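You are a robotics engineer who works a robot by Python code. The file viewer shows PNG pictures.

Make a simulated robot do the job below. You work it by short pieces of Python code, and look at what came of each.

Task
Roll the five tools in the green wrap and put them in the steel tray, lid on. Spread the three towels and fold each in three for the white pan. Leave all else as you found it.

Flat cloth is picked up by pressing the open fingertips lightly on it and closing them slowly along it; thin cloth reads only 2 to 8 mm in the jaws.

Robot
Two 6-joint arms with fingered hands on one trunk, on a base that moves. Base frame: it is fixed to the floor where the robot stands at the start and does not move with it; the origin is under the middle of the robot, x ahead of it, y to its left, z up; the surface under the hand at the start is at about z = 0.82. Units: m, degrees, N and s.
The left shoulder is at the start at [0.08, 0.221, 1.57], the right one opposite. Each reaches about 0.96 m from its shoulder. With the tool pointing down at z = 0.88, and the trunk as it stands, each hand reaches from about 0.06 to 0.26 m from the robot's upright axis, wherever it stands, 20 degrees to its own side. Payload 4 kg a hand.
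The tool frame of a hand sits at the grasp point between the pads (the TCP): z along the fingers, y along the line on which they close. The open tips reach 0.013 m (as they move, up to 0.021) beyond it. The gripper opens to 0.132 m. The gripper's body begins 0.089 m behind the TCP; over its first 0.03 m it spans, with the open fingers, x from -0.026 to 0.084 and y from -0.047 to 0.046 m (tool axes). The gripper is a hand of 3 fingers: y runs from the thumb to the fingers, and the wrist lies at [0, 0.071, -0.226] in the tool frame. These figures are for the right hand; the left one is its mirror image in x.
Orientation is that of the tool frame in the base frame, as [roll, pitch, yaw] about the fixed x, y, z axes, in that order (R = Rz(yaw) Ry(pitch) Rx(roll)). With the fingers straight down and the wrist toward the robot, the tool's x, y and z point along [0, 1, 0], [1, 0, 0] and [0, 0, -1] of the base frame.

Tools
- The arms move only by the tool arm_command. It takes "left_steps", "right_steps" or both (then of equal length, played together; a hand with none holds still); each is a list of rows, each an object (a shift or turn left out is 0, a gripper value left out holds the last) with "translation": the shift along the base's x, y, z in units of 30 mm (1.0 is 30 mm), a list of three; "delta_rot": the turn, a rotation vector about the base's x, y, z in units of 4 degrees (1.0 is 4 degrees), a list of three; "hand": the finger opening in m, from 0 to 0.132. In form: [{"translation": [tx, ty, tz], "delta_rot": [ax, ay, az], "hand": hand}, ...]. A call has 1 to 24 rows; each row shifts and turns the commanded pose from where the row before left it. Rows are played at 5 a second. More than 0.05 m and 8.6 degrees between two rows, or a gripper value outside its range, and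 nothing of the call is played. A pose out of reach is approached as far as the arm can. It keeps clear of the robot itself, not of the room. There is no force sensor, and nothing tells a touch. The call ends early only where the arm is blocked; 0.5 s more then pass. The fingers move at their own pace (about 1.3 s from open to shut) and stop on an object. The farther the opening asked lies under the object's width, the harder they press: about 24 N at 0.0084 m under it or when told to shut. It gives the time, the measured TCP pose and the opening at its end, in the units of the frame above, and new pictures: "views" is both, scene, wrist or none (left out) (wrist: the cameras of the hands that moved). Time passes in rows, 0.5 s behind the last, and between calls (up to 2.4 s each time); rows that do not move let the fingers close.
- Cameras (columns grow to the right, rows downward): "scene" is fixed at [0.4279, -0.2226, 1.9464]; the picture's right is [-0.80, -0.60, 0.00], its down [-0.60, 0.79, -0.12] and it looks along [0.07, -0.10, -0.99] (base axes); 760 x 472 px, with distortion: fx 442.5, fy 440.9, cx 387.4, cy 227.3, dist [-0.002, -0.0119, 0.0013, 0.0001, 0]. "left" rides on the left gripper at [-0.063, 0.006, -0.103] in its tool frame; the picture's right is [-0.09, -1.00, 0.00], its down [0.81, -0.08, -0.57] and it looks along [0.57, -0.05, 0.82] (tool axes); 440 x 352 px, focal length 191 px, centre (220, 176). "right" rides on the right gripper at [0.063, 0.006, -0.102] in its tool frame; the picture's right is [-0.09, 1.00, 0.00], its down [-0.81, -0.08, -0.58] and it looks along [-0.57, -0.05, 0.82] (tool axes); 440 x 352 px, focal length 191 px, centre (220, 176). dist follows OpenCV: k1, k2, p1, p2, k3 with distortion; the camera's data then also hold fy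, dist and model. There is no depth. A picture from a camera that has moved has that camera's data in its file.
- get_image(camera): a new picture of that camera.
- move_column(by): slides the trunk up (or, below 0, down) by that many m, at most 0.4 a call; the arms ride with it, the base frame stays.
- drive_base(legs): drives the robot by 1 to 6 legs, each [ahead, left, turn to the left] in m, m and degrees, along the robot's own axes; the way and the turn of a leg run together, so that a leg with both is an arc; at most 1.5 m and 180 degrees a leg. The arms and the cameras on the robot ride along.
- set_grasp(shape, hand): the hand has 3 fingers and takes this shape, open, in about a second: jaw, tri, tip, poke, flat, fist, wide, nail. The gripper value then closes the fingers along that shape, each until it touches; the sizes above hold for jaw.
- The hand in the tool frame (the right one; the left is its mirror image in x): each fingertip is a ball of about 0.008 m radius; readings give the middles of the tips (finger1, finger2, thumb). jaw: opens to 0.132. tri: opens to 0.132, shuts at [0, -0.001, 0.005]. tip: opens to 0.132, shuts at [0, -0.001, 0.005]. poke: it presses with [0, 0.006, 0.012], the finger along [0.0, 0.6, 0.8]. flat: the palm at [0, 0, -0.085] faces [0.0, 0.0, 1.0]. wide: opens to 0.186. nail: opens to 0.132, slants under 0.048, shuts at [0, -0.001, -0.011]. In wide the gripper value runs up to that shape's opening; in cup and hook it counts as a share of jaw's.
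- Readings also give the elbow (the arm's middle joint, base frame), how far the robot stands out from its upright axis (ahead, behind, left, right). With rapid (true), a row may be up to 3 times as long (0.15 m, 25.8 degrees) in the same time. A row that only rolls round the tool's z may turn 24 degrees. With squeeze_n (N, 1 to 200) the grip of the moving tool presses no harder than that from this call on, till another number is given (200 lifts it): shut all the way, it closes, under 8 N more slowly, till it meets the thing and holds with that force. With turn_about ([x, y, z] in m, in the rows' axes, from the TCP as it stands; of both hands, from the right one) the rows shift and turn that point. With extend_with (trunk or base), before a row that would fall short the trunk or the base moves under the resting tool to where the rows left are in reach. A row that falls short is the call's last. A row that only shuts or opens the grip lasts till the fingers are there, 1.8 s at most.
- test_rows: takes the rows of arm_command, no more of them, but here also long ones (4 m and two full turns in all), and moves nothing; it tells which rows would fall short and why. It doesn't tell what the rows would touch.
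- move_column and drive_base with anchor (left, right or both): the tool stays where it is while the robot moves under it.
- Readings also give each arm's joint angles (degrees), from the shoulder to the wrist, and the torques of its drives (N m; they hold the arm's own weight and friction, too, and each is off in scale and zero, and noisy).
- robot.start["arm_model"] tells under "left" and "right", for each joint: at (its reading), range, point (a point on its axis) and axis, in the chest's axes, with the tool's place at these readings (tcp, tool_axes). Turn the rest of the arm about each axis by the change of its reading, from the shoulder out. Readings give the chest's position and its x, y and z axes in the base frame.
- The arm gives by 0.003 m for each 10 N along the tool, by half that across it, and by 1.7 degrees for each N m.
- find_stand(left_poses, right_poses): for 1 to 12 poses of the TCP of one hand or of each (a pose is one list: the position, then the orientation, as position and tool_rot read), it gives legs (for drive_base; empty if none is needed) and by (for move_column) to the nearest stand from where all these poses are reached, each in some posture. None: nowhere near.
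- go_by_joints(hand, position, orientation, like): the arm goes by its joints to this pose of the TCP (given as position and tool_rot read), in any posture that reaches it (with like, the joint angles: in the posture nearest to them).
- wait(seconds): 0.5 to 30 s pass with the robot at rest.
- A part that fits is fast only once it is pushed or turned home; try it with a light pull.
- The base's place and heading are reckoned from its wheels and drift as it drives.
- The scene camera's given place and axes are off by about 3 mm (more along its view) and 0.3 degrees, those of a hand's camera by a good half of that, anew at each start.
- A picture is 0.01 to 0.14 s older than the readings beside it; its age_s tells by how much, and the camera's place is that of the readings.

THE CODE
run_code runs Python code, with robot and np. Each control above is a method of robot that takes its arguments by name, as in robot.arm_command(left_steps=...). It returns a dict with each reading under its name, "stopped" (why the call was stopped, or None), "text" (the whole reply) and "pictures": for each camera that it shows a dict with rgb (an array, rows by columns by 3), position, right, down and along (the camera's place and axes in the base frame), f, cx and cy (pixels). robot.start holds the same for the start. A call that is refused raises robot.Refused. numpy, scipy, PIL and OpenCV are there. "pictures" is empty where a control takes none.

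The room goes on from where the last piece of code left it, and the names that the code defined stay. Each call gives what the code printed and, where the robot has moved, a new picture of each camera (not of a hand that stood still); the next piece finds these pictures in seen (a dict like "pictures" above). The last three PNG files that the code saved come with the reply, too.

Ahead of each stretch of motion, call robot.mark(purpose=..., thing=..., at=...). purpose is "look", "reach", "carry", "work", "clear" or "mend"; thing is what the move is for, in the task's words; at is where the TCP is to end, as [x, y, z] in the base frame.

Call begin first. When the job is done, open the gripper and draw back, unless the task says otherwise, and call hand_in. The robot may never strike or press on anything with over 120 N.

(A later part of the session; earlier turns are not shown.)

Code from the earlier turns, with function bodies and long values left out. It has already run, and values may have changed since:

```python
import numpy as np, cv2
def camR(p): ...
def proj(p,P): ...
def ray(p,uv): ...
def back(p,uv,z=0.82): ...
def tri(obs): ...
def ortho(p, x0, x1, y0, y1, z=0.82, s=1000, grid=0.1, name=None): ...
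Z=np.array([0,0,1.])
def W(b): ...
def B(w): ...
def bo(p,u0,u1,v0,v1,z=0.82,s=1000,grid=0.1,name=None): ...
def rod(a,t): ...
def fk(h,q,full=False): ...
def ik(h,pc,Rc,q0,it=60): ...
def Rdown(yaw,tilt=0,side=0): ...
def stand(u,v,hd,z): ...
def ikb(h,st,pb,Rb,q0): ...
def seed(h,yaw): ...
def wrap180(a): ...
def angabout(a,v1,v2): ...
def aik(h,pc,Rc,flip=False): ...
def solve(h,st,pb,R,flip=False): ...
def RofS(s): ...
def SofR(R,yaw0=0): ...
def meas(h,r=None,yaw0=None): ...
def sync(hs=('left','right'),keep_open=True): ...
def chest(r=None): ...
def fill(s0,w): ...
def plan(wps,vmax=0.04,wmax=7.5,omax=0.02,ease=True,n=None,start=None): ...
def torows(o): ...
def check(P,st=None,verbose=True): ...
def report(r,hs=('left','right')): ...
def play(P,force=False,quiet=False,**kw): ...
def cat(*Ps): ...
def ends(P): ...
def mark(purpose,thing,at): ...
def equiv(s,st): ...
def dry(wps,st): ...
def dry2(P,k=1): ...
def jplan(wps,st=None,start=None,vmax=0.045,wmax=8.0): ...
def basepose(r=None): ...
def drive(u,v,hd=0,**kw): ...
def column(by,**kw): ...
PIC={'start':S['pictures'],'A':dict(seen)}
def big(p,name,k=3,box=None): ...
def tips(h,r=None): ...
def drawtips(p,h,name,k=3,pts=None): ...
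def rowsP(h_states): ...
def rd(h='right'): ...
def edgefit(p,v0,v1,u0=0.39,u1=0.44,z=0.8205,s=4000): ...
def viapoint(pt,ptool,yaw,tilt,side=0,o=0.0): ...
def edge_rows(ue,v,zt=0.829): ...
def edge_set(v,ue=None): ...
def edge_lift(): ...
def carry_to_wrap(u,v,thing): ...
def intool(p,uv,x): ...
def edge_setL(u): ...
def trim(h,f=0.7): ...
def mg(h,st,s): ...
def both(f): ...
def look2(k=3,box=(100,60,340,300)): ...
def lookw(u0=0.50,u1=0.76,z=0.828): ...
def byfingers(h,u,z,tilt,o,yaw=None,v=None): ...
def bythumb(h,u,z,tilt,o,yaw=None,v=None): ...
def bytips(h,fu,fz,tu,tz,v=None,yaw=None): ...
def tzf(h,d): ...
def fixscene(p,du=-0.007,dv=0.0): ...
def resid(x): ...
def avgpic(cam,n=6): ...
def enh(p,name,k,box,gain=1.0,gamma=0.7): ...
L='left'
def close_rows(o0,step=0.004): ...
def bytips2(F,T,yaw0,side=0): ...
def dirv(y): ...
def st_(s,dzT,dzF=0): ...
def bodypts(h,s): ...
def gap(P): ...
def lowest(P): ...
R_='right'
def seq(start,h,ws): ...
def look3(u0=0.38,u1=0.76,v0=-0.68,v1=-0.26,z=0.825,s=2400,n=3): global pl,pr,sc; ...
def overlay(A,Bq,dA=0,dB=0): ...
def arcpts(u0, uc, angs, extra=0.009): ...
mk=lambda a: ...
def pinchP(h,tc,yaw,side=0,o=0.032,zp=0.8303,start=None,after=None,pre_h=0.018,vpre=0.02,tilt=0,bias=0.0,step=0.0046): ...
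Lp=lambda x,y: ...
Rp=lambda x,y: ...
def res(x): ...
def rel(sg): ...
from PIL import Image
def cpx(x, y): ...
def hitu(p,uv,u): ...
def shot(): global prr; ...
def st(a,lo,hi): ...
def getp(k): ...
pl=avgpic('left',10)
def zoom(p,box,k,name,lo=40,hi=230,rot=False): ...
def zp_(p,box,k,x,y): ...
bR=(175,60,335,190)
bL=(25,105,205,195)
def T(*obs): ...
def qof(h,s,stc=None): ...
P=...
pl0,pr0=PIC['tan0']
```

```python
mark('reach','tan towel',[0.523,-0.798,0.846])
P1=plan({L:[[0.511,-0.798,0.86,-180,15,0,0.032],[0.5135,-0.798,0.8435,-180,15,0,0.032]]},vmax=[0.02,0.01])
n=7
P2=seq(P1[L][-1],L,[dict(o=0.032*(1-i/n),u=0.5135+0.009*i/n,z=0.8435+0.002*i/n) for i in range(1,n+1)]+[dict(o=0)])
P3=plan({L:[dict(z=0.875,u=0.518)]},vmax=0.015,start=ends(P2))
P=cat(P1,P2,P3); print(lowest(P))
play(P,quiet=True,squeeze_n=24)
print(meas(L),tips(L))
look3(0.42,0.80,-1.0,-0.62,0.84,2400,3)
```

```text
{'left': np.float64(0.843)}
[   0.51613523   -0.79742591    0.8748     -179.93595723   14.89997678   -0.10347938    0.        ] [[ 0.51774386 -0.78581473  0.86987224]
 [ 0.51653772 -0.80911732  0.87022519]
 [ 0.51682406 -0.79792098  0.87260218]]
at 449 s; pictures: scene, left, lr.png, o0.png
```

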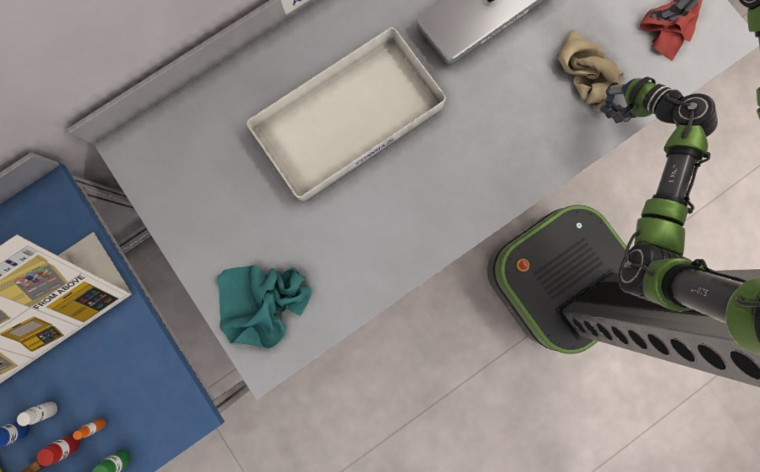

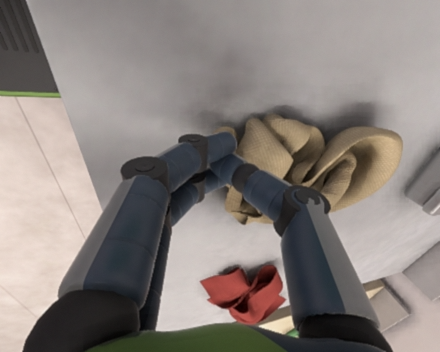

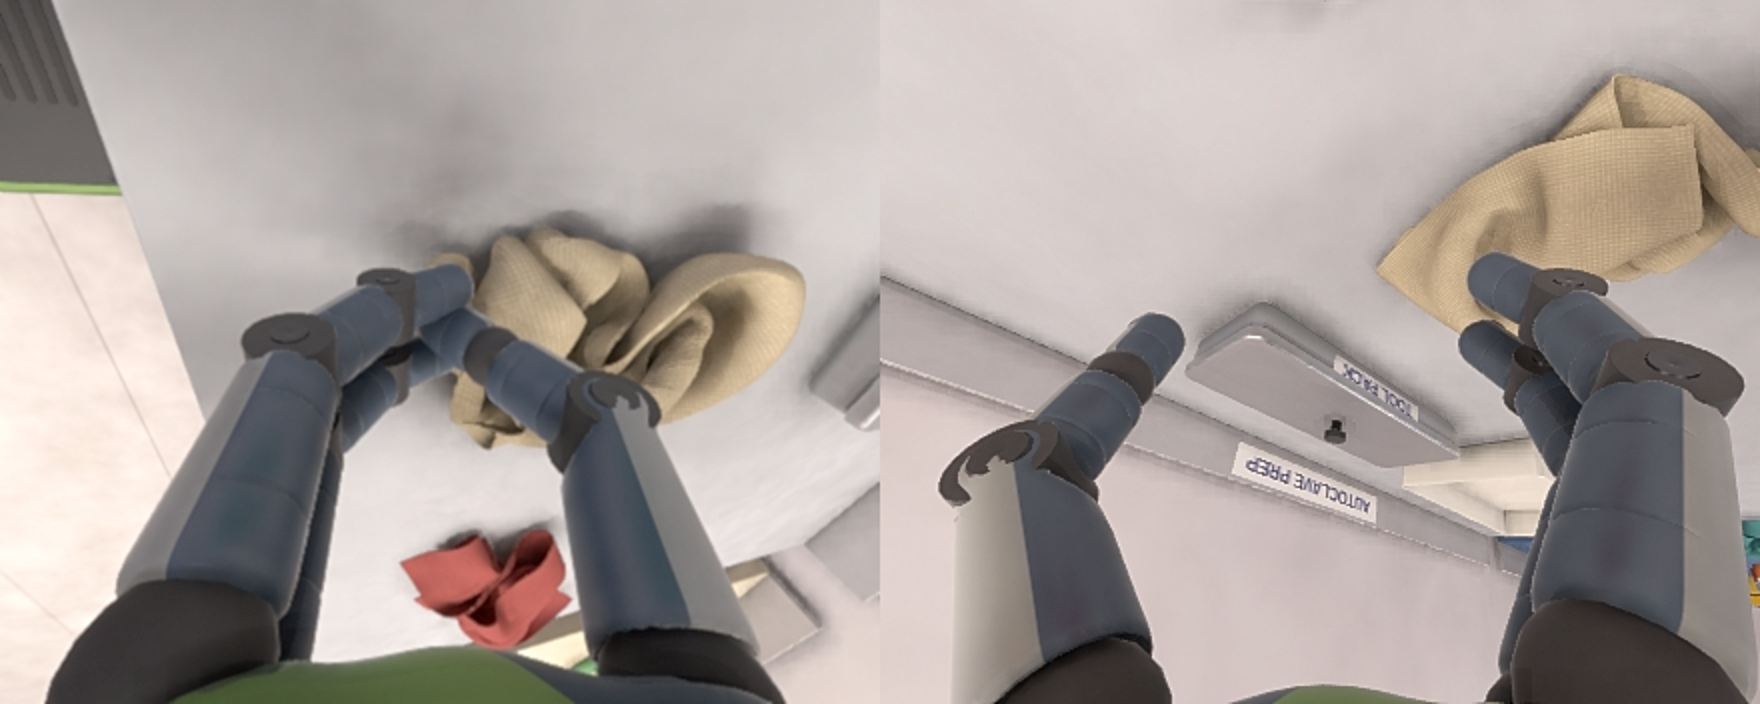

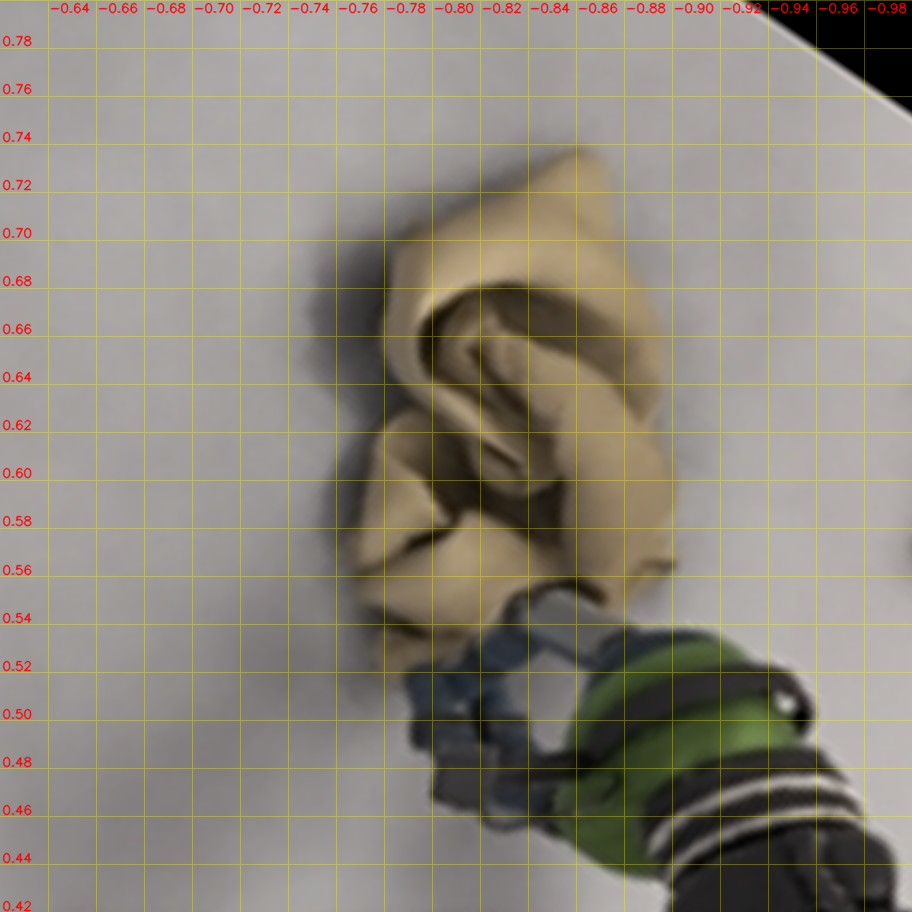

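```python
mark('mend','tan towel',[0.513,-0.80,0.88])
P=plan({L:[[0.513,-0.80,0.88,-180,8,0,0.045]]},vmax=0.02)
play(P,quiet=True)
pl=avgpic('left',8)
zoom(pl,(160,80,320,220),7,'a.png',20,200)
print(tips(L))
```

```text
[[ 0.48165989 -0.78800129  0.87196941]
 [ 0.48222143 -0.81210073  0.8719269 ]
 [ 0.5441185  -0.79986818  0.88181721]]
at 451 s; pictures: scene, left, a.png
```

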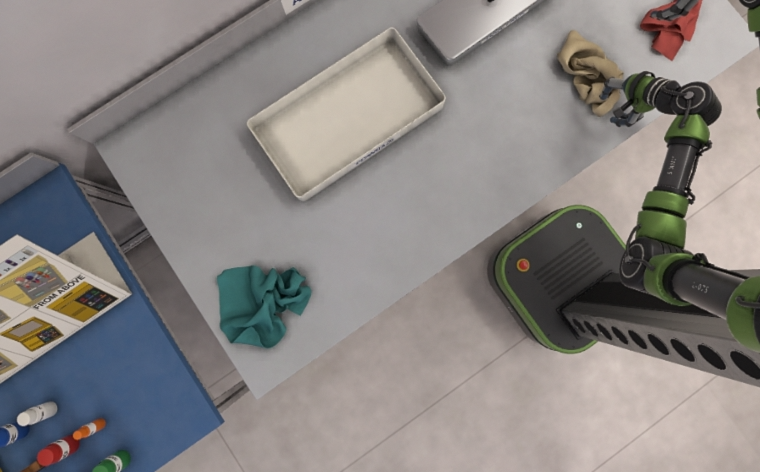

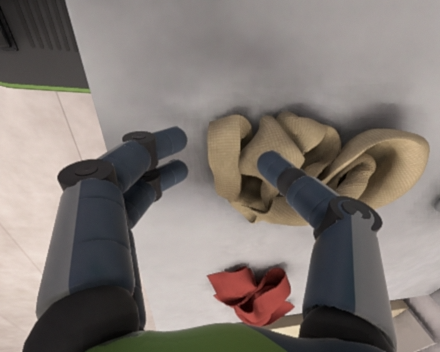

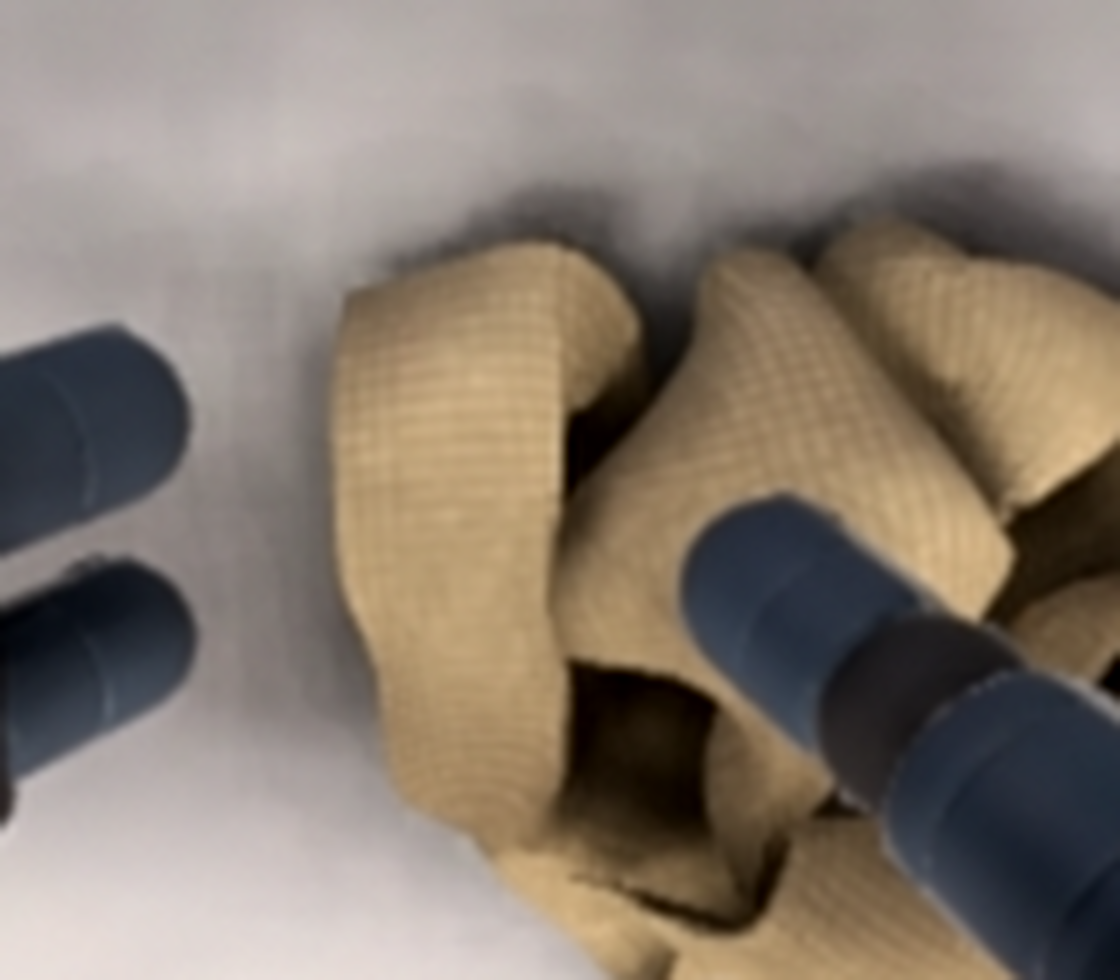

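```python
bx=(160,80,320,220)
for z in (0.823,0.835,0.85): print(z,[np.round(B(back(*zp_(pl,bx,7,x,y),z)),3).tolist() for x,y in((345,295),(335,450),(555,248),(560,420),(640,330),(700,300),(620,440))])
sc=avgpic('scene',6)
Image.fromarray(np.hstack([bo(pl,0.46,0.62,-0.90,-0.74,z=0.835,s=4500,grid=0.02),bo(fixscene(sc,dv=-0.012),0.46,0.62,-0.90,-0.74,z=0.835,s=4500,grid=0.02)])).save('a.png')
```

```text
0.823 [[0.508, -0.794, 0.823], [0.508, -0.814, 0.823], [0.534, -0.786, 0.823], [0.538, -0.809, 0.823], [0.547, -0.796, 0.823], [0.554, -0.792, 0.823], [0.547, -0.812, 0.823]]
0.835 [[0.507, -0.789, 0.835], [0.507, -0.808, 0.835], [0.53, -0.783, 0.835], [0.534, -0.804, 0.835], [0.542, -0.792, 0.835], [0.549, -0.788, 0.835], [0.543, -0.806, 0.835]]
0.85 [[0.505, -0.784, 0.85], [0.505, -0.801, 0.85], [0.526, -0.778, 0.85], [0.53, -0.797, 0.85], [0.537, -0.786, 0.85], [0.543, -0.783, 0.85], [0.537, -0.799, 0.85]]
at 451 s; pictures: a.png
```

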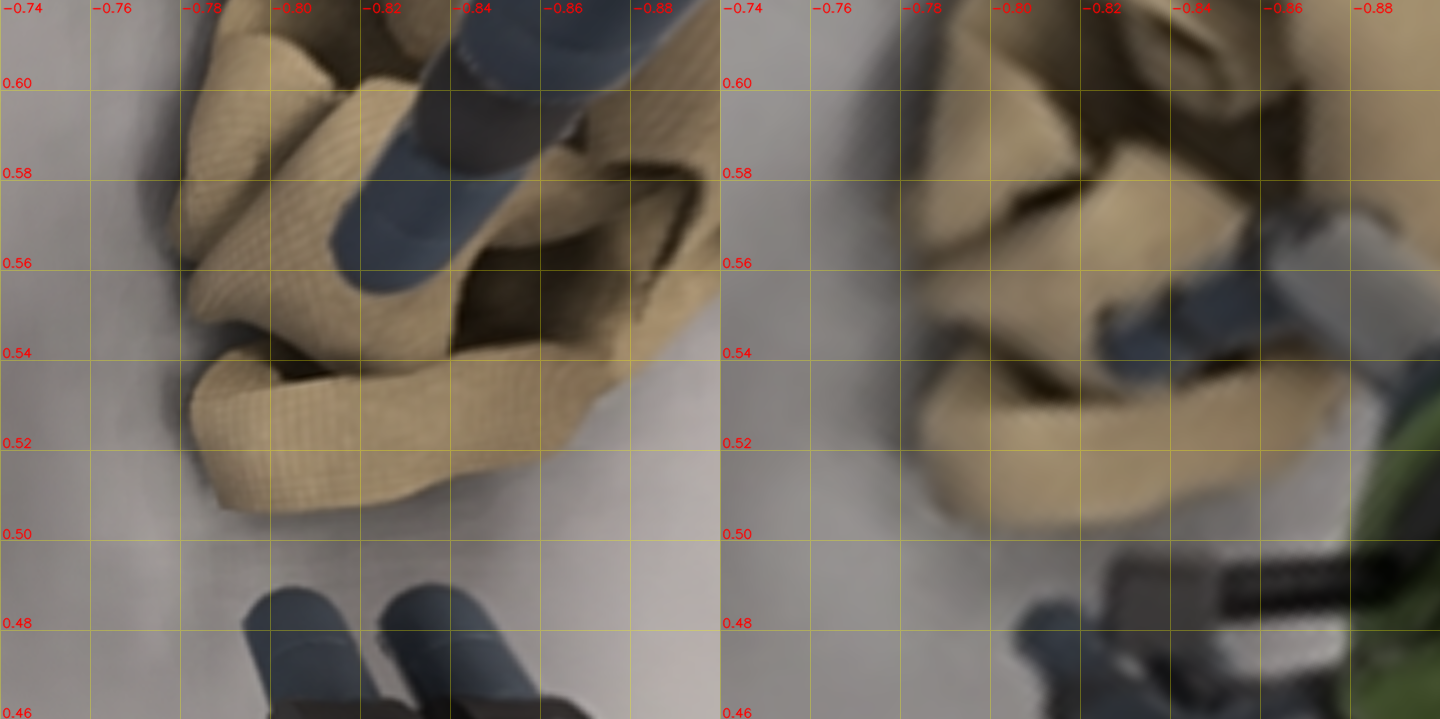

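```python
mark('reach','tan towel',[0.521,-0.798,0.833])
P1=plan({L:[[0.520,-0.797,0.855,-180,4,0,0.04],[0.5205,-0.798,0.8325,-180,2,0,0.039]]},vmax=[0.02,0.012])
P2=seq(P1[L][-1],L,close_rows(0.039,0.005)+[dict(o=0)])
P3=plan({L:[dict(z=0.865,u=0.518,tilt=6)]},vmax=0.015,start=ends(P2))
P=cat(P1,P2,P3)
play(P,quiet=True,squeeze_n=24)
print(meas(L),tips(L))
pl=avgpic('left',4)
zoom(pl,(140,80,320,220),6,'a.png',20,200)
```

```text
[   0.51806245   -0.79784522    0.8658     -179.89919167    5.79999114    0.10051456    0.0068    ] [[ 0.51322427 -0.78615988  0.86177201]
 [ 0.51138129 -0.80966329  0.86152153]
 [ 0.52297652 -0.79803552  0.86690256]]
at 456 s; pictures: scene, left, a.png
```

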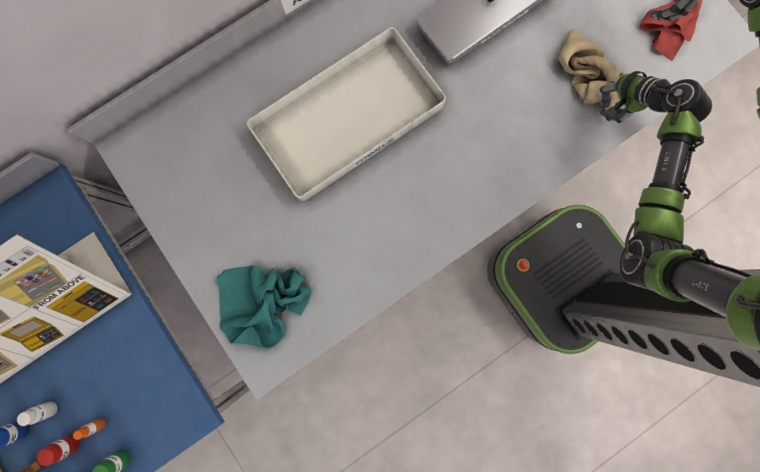

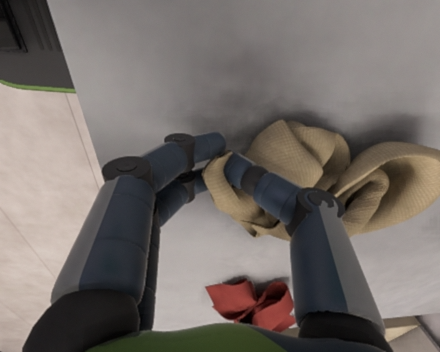

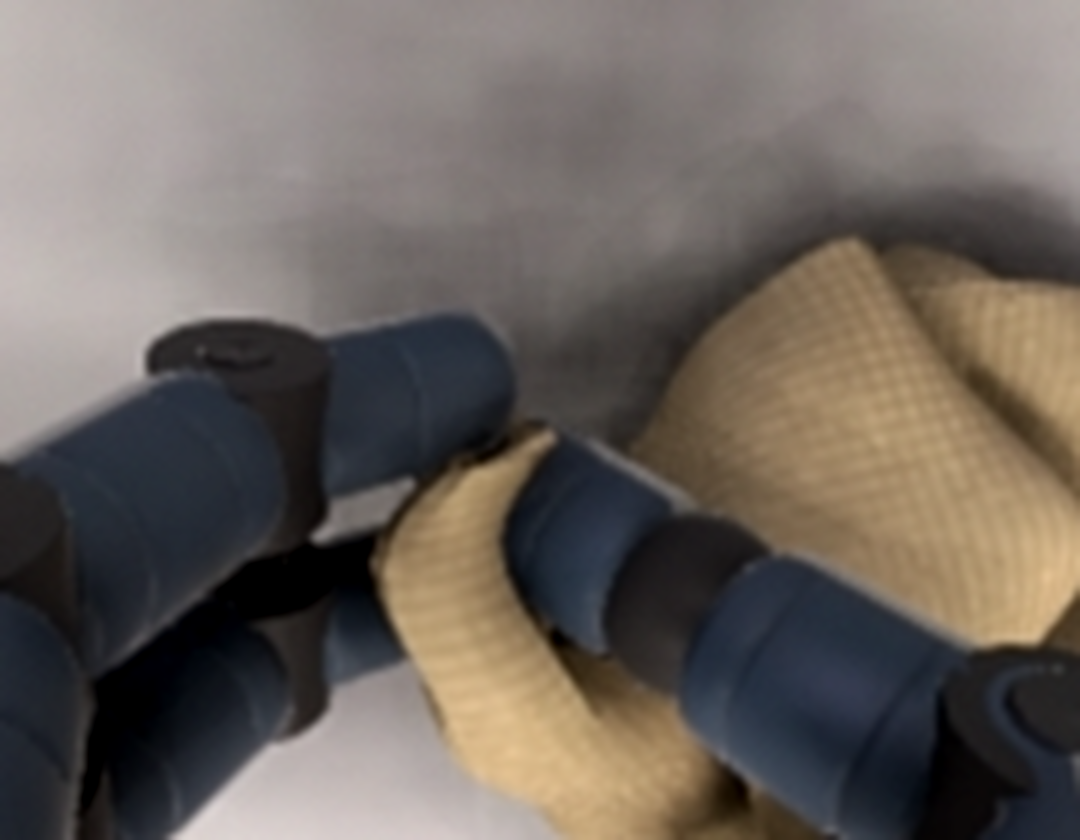

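```python
P=plan({L:[[0.56,-0.775,1.02,-180,16,12,0],[0.64,-0.70,1.27,-180,28,38,0]]},vmax=0.04)
print(check(P),gap(P)); print(dry2(P))
mark('work','tan towel',[0.64,-0.70,1.27])
play(P,quiet=True)
print(meas(L))
look3(0.42,0.85,-1.1,-0.5,0.84,1800,3)
```

```text
left rows 12 margin 15 at 12 max joint step 8 end q [-16, 17, 132, 13, -73, -153]
15.270569908849893 (np.float64(0.124), 1)
every row is in reach
[   0.63869194   -0.6969444     1.2714     -180.07770395   28.16915948   38.27772477    0.0067    ]
at 463 s; pictures: scene, left, lr.png, o0.png
```

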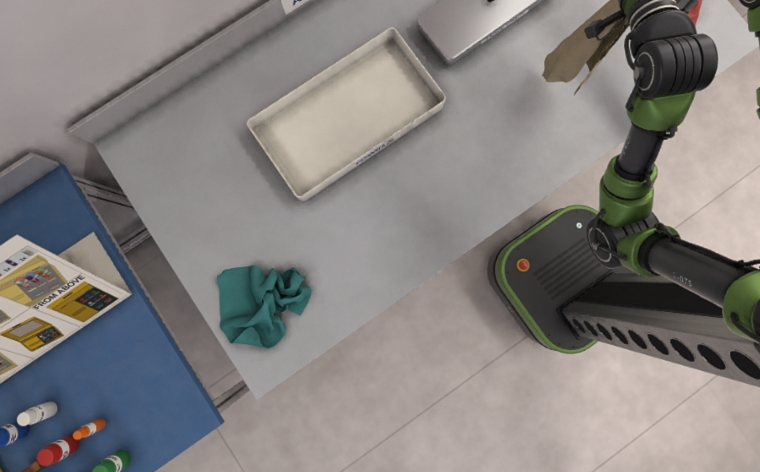

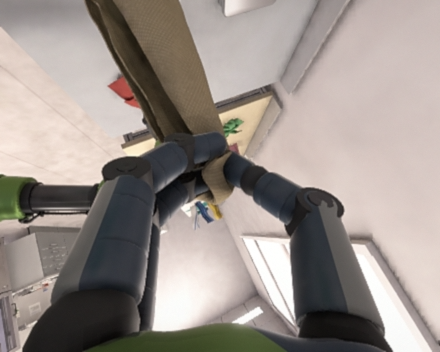

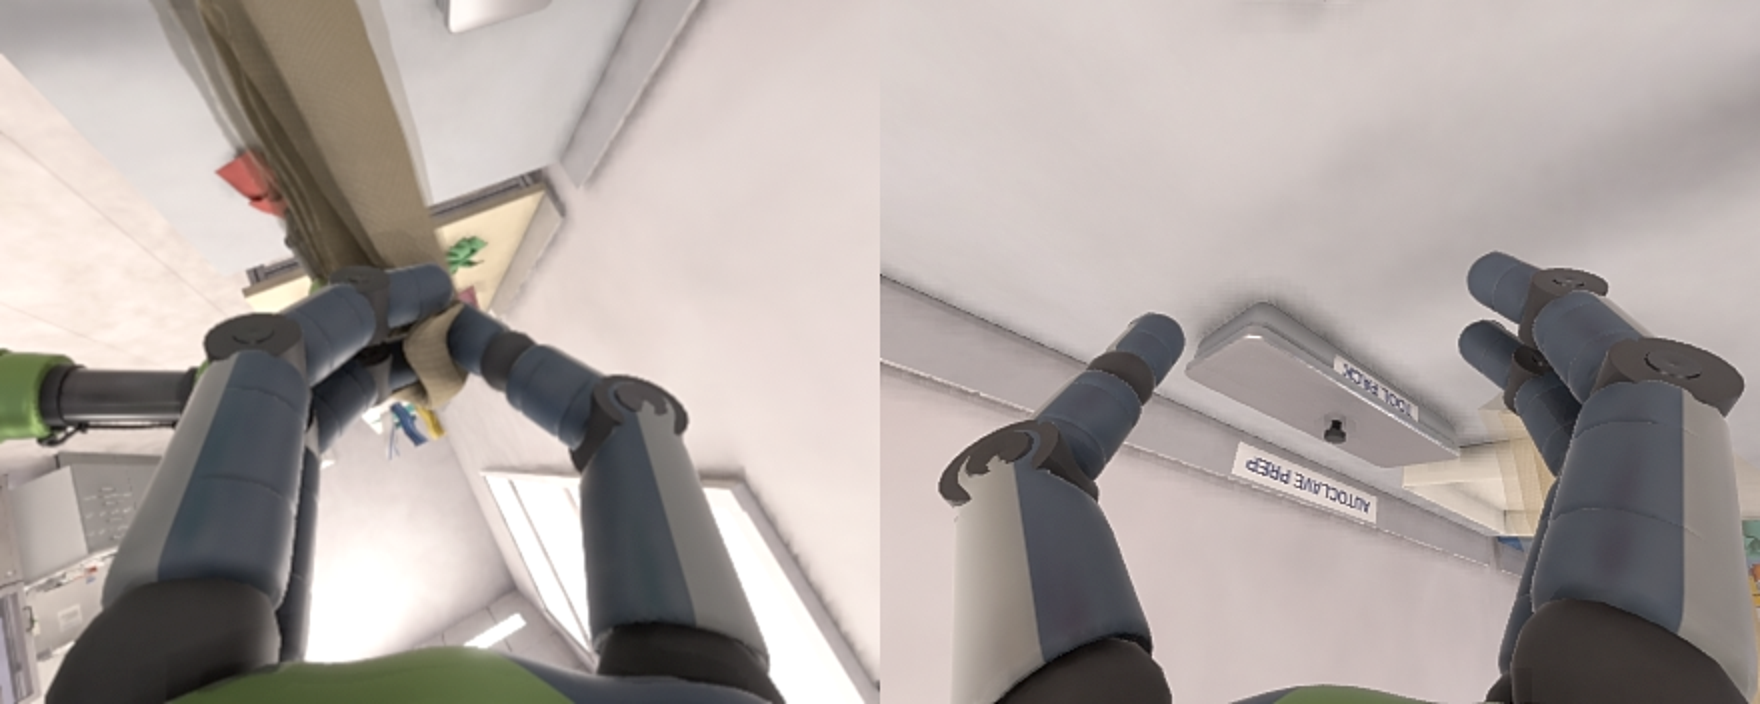

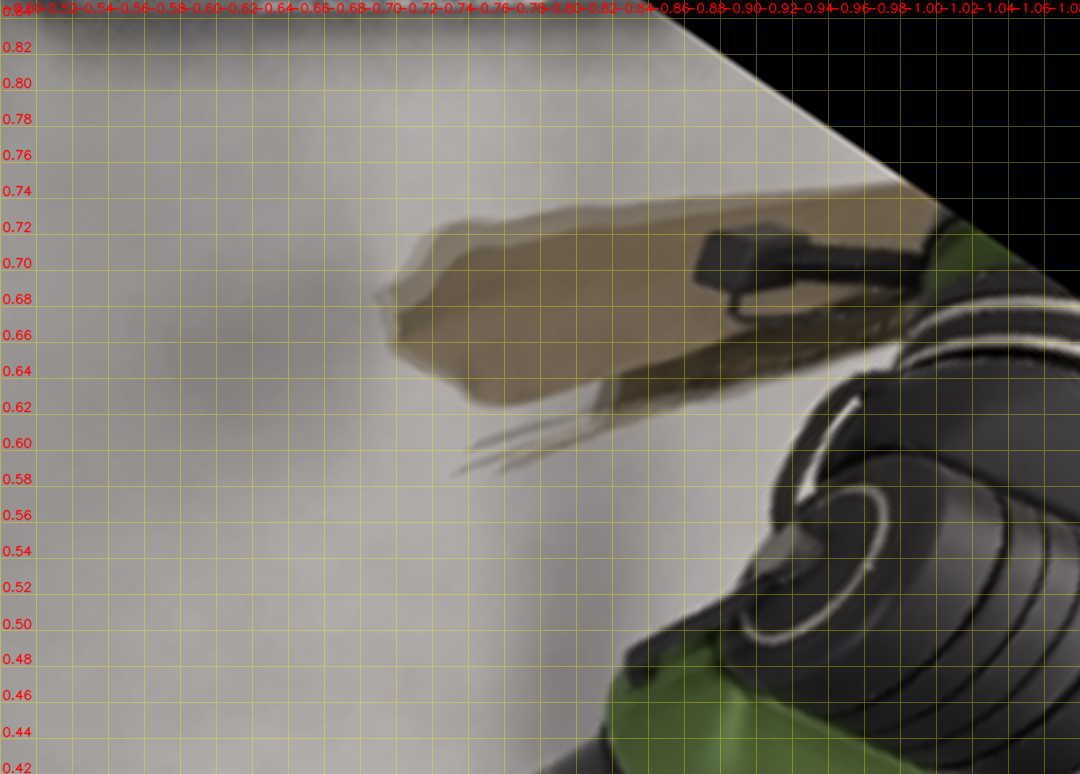

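```python
sc=avgpic('scene',1);pr=avgpic('right',1);pl=avgpic('left',1)
a=zoom(sc,(510,0,660,120),6,None,30,200); b=zoom(pr,(270,160,400,280),6,None,30,230)
Image.fromarray(np.hstack([a,b])).save('a.png')
```

```text
at 466 s; pictures: a.png
```

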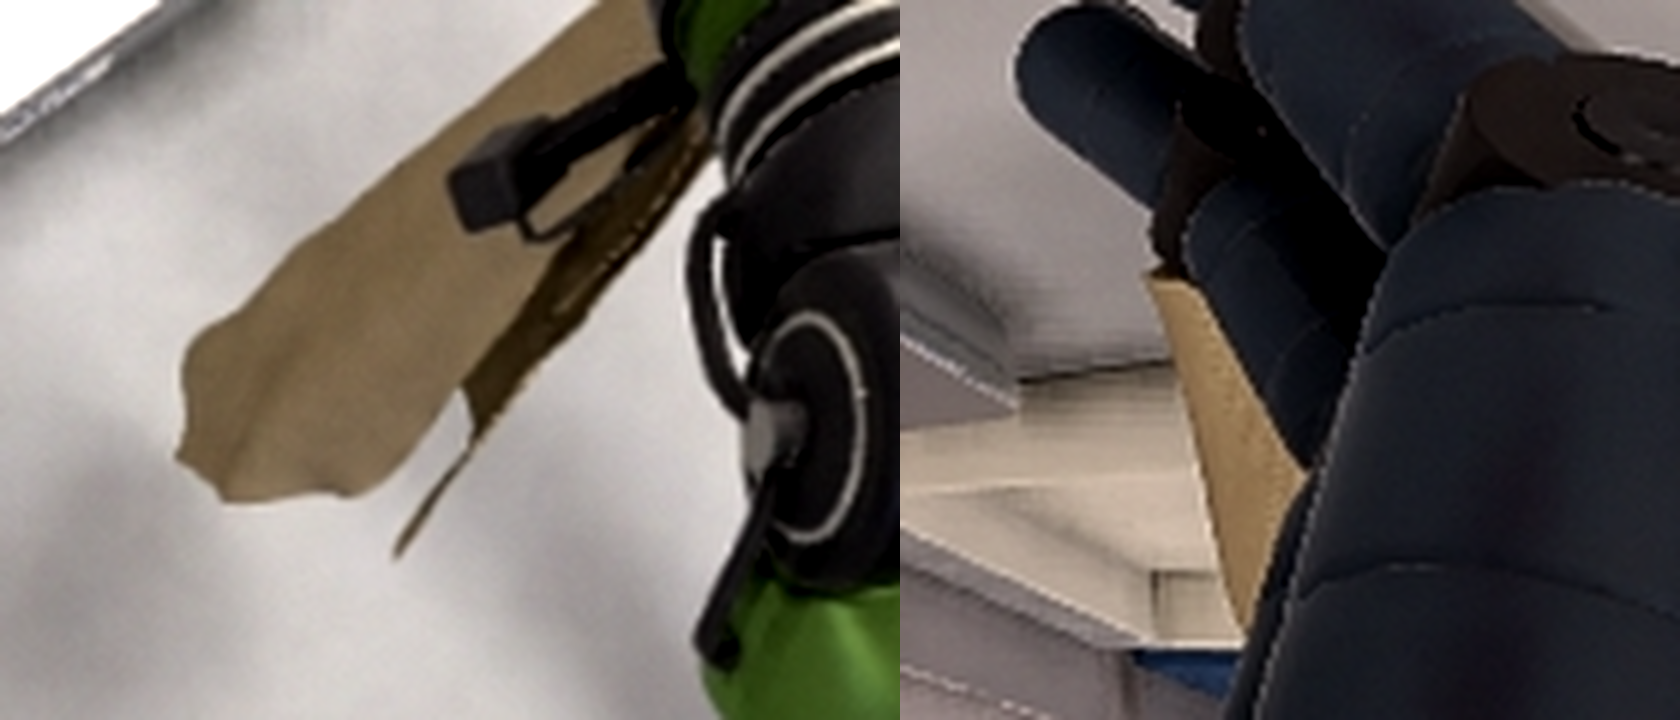

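```python
for s in ([0.62,-0.86,0.98,168,10,-30],[0.62,-0.86,0.98,165,10,-40],[0.60,-0.86,0.98,160,10,-40],[0.58,-0.85,0.98,160,5,-40],[0.56,-0.85,0.98,150,5,-40]): print(s,qof(R_,s))
P=plan({R_:[[0.57,-0.86,0.98,152,5,-40,0.085]]},vmax=0.04)
print(check(P),gap(P)); print(dry2(P))
mark('reach','tan towel',[0.57,-0.86,0.98])
play(P,quiet=True)
sc=avgpic('scene',1);pr=avgpic('right',1)
a=zoom(sc,(510,0,660,120),6,None,30,200); b=zoom(pr,(0,0,440,352),2.045454,None,20,240,rot=True)
Image.fromarray(np.hstack([a,b[:720]])).save('a.png')
```

```text
[0.62, -0.86, 0.98, 168, 10, -30] ([8, -4, 112, 24, -55, -171], 0)
[0.62, -0.86, 0.98, 165, 10, -40] ([12, -6, 109, 36, -51, -174], -2)
[0.6, -0.86, 0.98, 160, 10, -40] ([11, -10, 114, 30, -48, -168], 4)
[0.58, -0.85, 0.98, 160, 5, -40] ([10, -11, 116, 28, -53, -163], 8)
[0.56, -0.85, 0.98, 150, 5, -40] ([6, -18, 121, 14, -47, -147], 24)
right rows 6 margin 19 at 6 max joint step 5 end q [9, -15, 119, 19, -49, -153]
18.90918860847478 (np.float64(0.246), 0)
every row is in reach
at 469 s; pictures: scene, right, a.png
```

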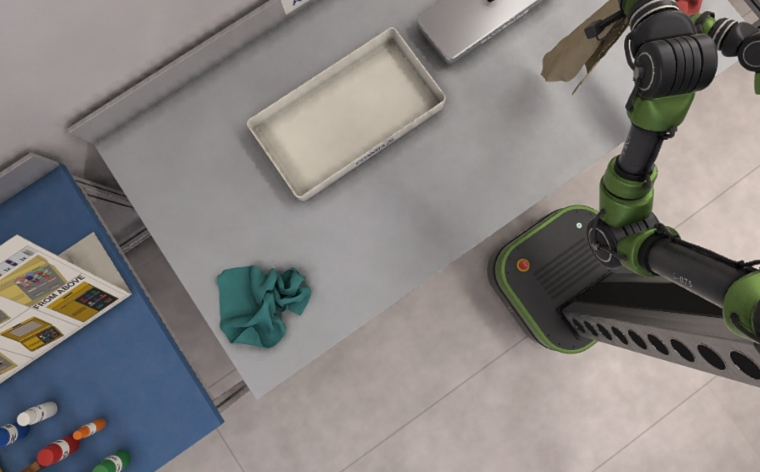

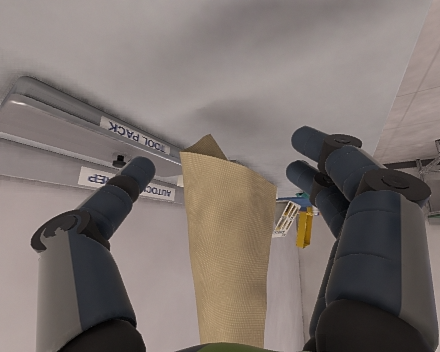

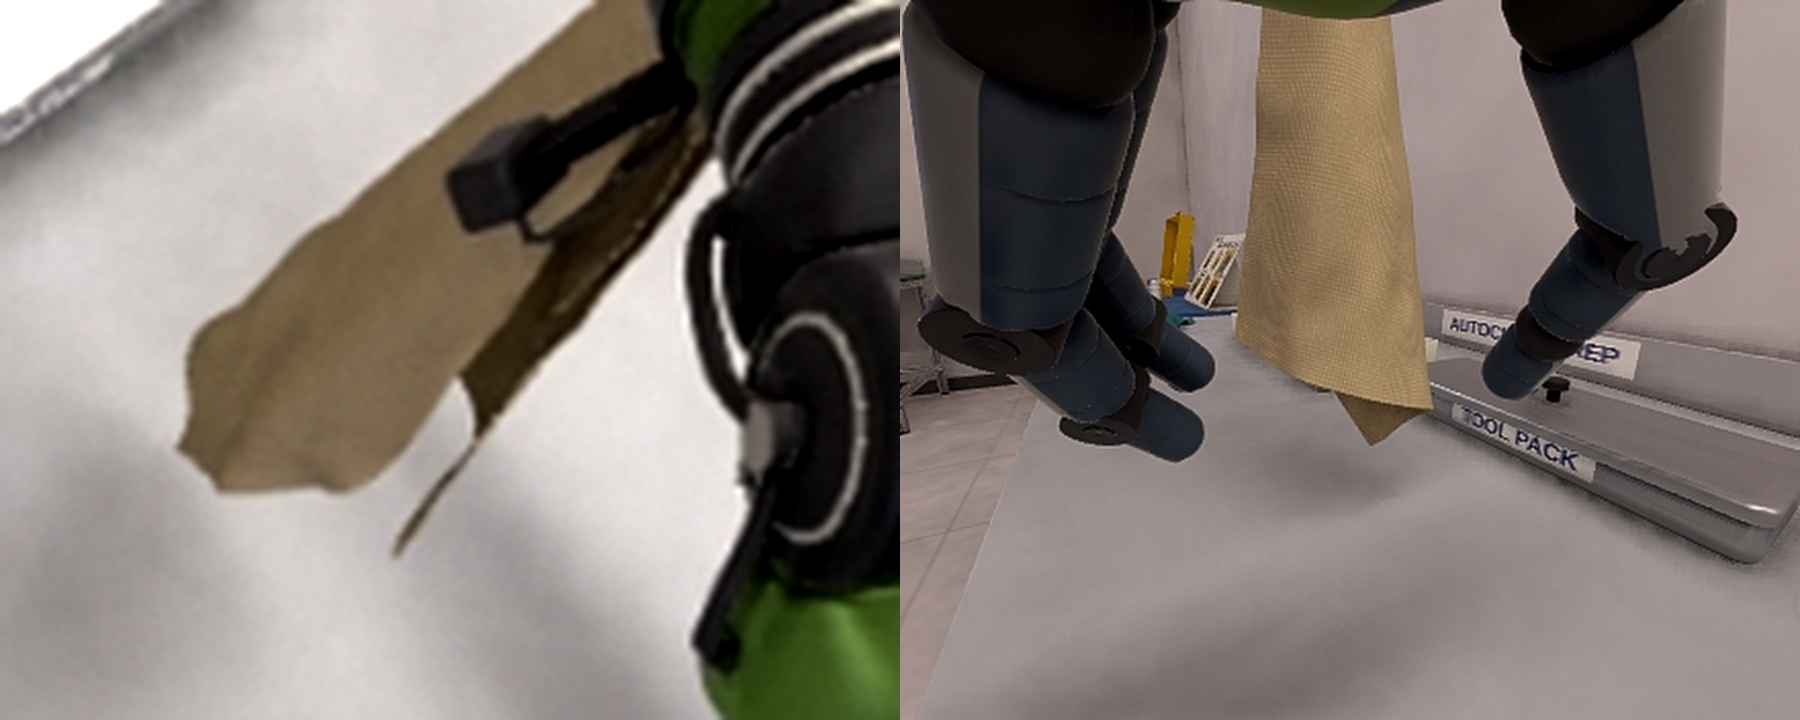

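```python
def cam_of(h,s,ref):
    # camera of hand h if the hand stood at state s, from a reference (pic, measured state)
    p,s0=ref; R0_=RofS(s0); R1=RofS(np.array(s,float)); q=dict(p)
    q['position']=W(np.array(s[:3])+R1@R0_.T@(B(np.array(p['position']))-s0[:3]))
    for a in('right','down','along'): q[a]=W(R1@R0_.T@B(np.array(p[a])))
    return q
REF={R_:(pr,meas(R_))}
prev=cam_of(R_,[0.66,-1.0,0.99,140,10,-22],REF[R_])
def rr(x,y,k=2.045454): return (pr,[440-(x-900+0.5)/k-0.5,352-(y+0.5)/k-0.5])
scf=fixscene(sc,dv=-0.010)
print('B',T(rr(1432,409),(prev,[270+247/6,160+275/6])))
print('C',T(rr(1372,444),zp_(scf,(510,0),6,178,447)))
print('D',T(rr(1236,341),zp_(scf,(510,0),6,394,556)))
print('near fold',T(rr(1236,341),zp_(scf,(510,0),6,478,440)))
print(meas(L),B(np.array(pr['position'])))
zoom(pr,(160,120,300,260),7,'a.png',20,200,rot=True)
```

```text
B (array([ 0.6933, -0.7701,  0.918 ]), array([0.0006, 0.0006]))
C (array([ 0.6834, -0.713 ,  0.8668]), array([0.0018, 0.0018]))
D (array([ 0.5793, -0.6985,  0.9625]), array([0.0001, 0.0001]))
near fold (array([ 0.582 , -0.7406,  0.9752]), array([0.0151, 0.0151]))
[   0.63907195   -0.69681953    1.2711     -179.99792851   28.05580485   38.35085388    0.0067    ] [ 0.50480981 -0.95419639  1.0193    ]
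at 469 s; pictures: a.png
```

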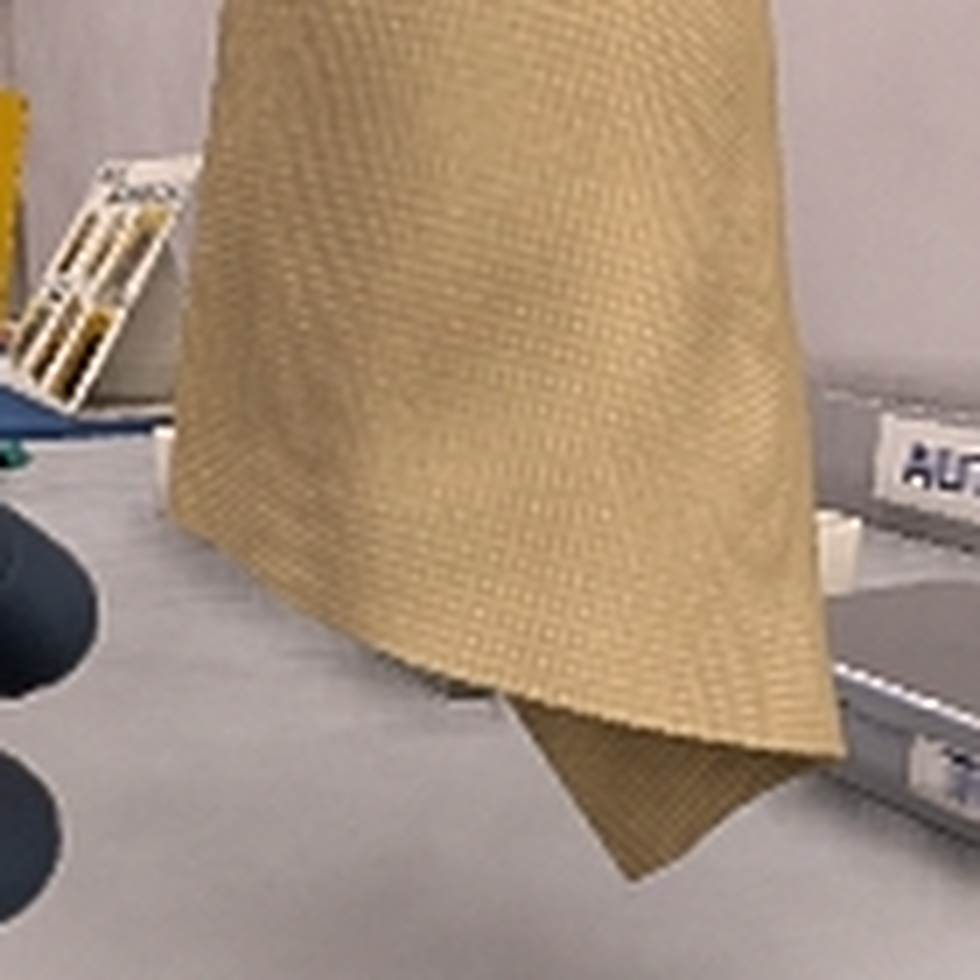

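```python
def st_from(pos,yaw,pdir,incl,o=0.0):
    # hand with fingers pointing at azimuth pdir, inclined incl from vertical; closing axis azimuth yaw
    z=np.array([np.sin(np.radians(incl))*np.cos(np.radians(pdir)),np.sin(np.radians(incl))*np.sin(np.radians(pdir)),-np.cos(np.radians(incl))])
    zl=rod(Z,-np.radians(yaw))@z
    side=np.degrees(np.arcsin(zl[1])); tilt=np.degrees(np.arctan2(-zl[0],-zl[2]))
    return np.array(list(pos)+[yaw,tilt,side,o])
s=st_from([0,0,0],-180,-59,46); print(s, RofS(s)[:,2])
for yaw in(-120,-90,-70,-50):
    for pdir,incl in((-40,45),(-20,45),(0,45),(-20,55)):
        s=st_from([0.67,-0.68,1.27],yaw,pdir,incl); print(yaw,pdir,incl,np.round(s[4:6]),qof(L,s))
for yaw in (95,110,125):
    for incl in (50,65):
        s=st_from([0.68,-0.735,0.975],yaw,yaw-90,incl); print('R',yaw,incl,np.round(s[4:6]),qof(R_,s))
```

```text
[   0.            0.            0.         -180.           28.07267455   38.06787507    0.        ] [ 0.37048739 -0.61659455 -0.69465837]
-120 -40 45 [-10.  44.] ([-26, 28, 124, -32, -108, -96], 6)
-120 -20 45 [10. 44.] ([-34, 25, 124, -50, -97, -104], 18)
-120 0 45 [27. 38.] ([-40, 25, 119, -66, -91, -111], 23)
-120 -20 55 [14. 54.] ([-35, 17, 127, -52, -85, -97], 19)
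-90 -40 45 [-33.  33.] ([-24, 34, 119, -27, -131, -68], -15)
-90 -20 45 [-19.  42.] ([-32, 32, 118, -49, -123, -74], -8)
-90 0 45 [-0. 45.] ([-39, 32, 112, -69, -116, -83], 0)
-90 -20 55 [-26.  50.] ([-32, 27, 123, -45, -118, -62], -3)
-70 -40 45 [-41.  21.] ([-22, 36, 116, -18, -140, -49], -24)
-70 -20 45 [-33.  33.] ([-30, 35, 116, -39, -136, -53], -21)
-70 0 45 [-19.  42.] ([-36, 36, 110, -61, -132, -60], -16)
-70 -20 55 [-43.  39.] ([-29, 30, 122, -33, -130, -40], -15)
-50 -40 45 [-45.   7.] ([-20, 37, 114, -4, -145, -29], -30)
-50 -20 45 [-41.  21.] ([-27, 37, 115, -26, -143, -31], -28)
-50 0 45 [-33.  33.] ([-34, 38, 110, -47, -142, -36], -27)
-50 -20 55 [-51.  24.] ([-27, 31, 121, -20, -136, -22], -20)
R 95 50 [ -0. -50.] ([-33, 5, 94, -58, -82, -44], 33)
R 95 65 [ -0. -65.] ([-35, 1, 91, -70, -74, -24], 41)
R 110 50 [ -0. -50.] ([-27, 0, 100, -51, -66, -57], 47)
R 110 65 [ -0. -65.] ([-28, -4, 97, -64, -54, -34], 50)
R 125 50 [  0. -50.] ([-20, -2, 102, -37, -51, -75], 44)
R 125 65 [  0. -65.] ([-19, -7, 99, -49, -33, -53], 48)
at 469 s; pictures: none, as the robot has not moved
```

```python
for pos in([0.64,-0.66,1.245],[0.62,-0.62,1.245]):
  for yaw in(-105,-90,-75,-60):
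    print(pos,yaw,[(pdir,incl,qof(L,st_from(pos,yaw,pdir,incl))[1]) for pdir in(0,15,30,45) for incl in(50,62)])
```

```text
[0.64, -0.66, 1.245] -105 [(0, 50, 17), (0, 62, 23), (15, 50, 18), (15, 62, 30), (30, 50, 16), (30, 62, 26), (45, 50, 12), (45, 62, 19)]
[0.64, -0.66, 1.245] -90 [(0, 50, 2), (0, 62, 11), (15, 50, 6), (15, 62, 17), (30, 50, 7), (30, 62, 17), (45, 50, 5), (45, 62, 13)]
[0.64, -0.66, 1.245] -75 [(0, 50, -10), (0, 62, -4), (15, 50, -6), (15, 62, 0), (30, 50, -3), (30, 62, 5), (45, 50, -3), (45, 62, 4)]
[0.64, -0.66, 1.245] -60 [(0, 50, -20), (0, 62, -12), (15, 50, -18), (15, 62, -12), (30, 50, -16), (30, 62, -10), (45, 50, -14), (45, 62, -7)]
[0.62, -0.62, 1.245] -105 [(0, 50, 16), (0, 62, 15), (15, 50, 19), (15, 62, 23), (30, 50, 18), (30, 62, 28), (45, 50, 14), (45, 62, 21)]
[0.62, -0.62, 1.245] -90 [(0, 50, 3), (0, 62, 12), (15, 50, 7), (15, 62, 18), (30, 50, 9), (30, 62, 19), (45, 50, 7), (45, 62, 15)]
[0.62, -0.62, 1.245] -75 [(0, 50, -10), (0, 62, -4), (15, 50, -5), (15, 62, 1), (30, 50, -2), (30, 62, 6), (45, 50, -1), (45, 62, 7)]
[0.62, -0.62, 1.245] -60 [(0, 50, -21), (0, 62, -13), (15, 50, -18), (15, 62, -12), (30, 50, -15), (30, 62, -9), (45, 50, -12), (45, 62, -4)]
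at 469 s; pictures: none, as the robot has not moved
```

```python
sL=st_from([0.66,-0.66,1.26],-86,19,61,0.0)
sLm=st_from([0.65,-0.68,1.265],-133,-20,53,0.0)
sR=st_from([0.555,-0.74,0.985],100,10,58,0.07)
sRm=st_from([0.54,-0.81,0.985],126,36,50,0.078)
P=plan({L:[list(sLm),list(sL)],R_:[list(sRm),list(sR)]},vmax=0.03,wmax=6.5)
print(check(P),gap(P)); d=dry2(P); print(d)
if 'every row' in d:
    mark('reach','tan towel',list(sR[:3]))
    play(P,quiet=True)
    print(meas(L))
```

```text
left rows 16 margin 12 at 4 max joint step 9 end q [-45, 23, 109, -92, -100, -81]
right rows 16 margin 19 at 0 max joint step 12 end q [-45, -15, 112, -65, -83, -33]
12.338353183477352 (np.float64(0.14), 13)
every row is in reach
[  0.6582955   -0.66050335   1.2604     -86.3015789   25.10493667  57.64197247   0.0058    ]
at 473 s; pictures: scene, right, left
```

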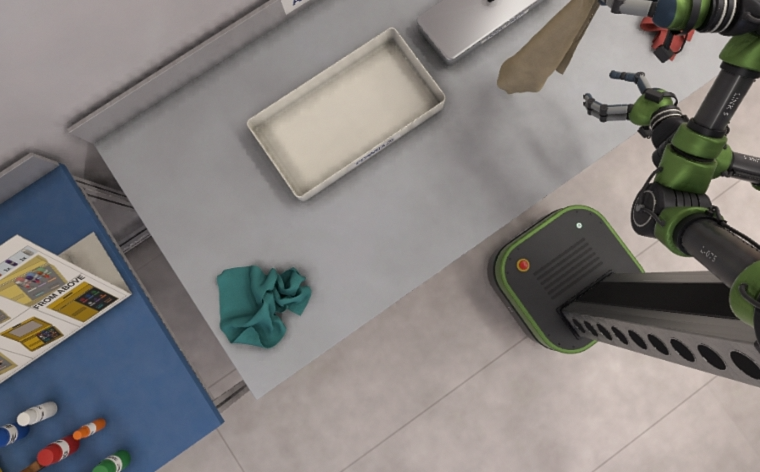

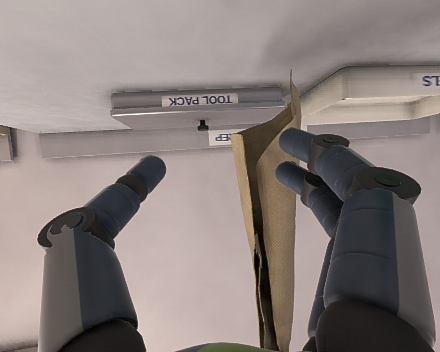

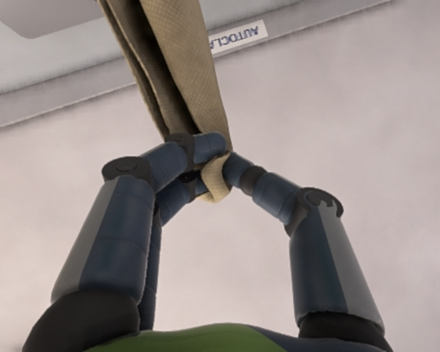

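```python
sc=avgpic('scene',1);pr=avgpic('right',1)
a=zoom(sc,(500,0,650,120),6,None,30,200); b=zoom(pr,(0,0,440,352),2.045454,None,20,240,rot=True)
Image.fromarray(np.hstack([a,b[:720]])).save('a.png')
```

```text
at 477 s; pictures: a.png
```

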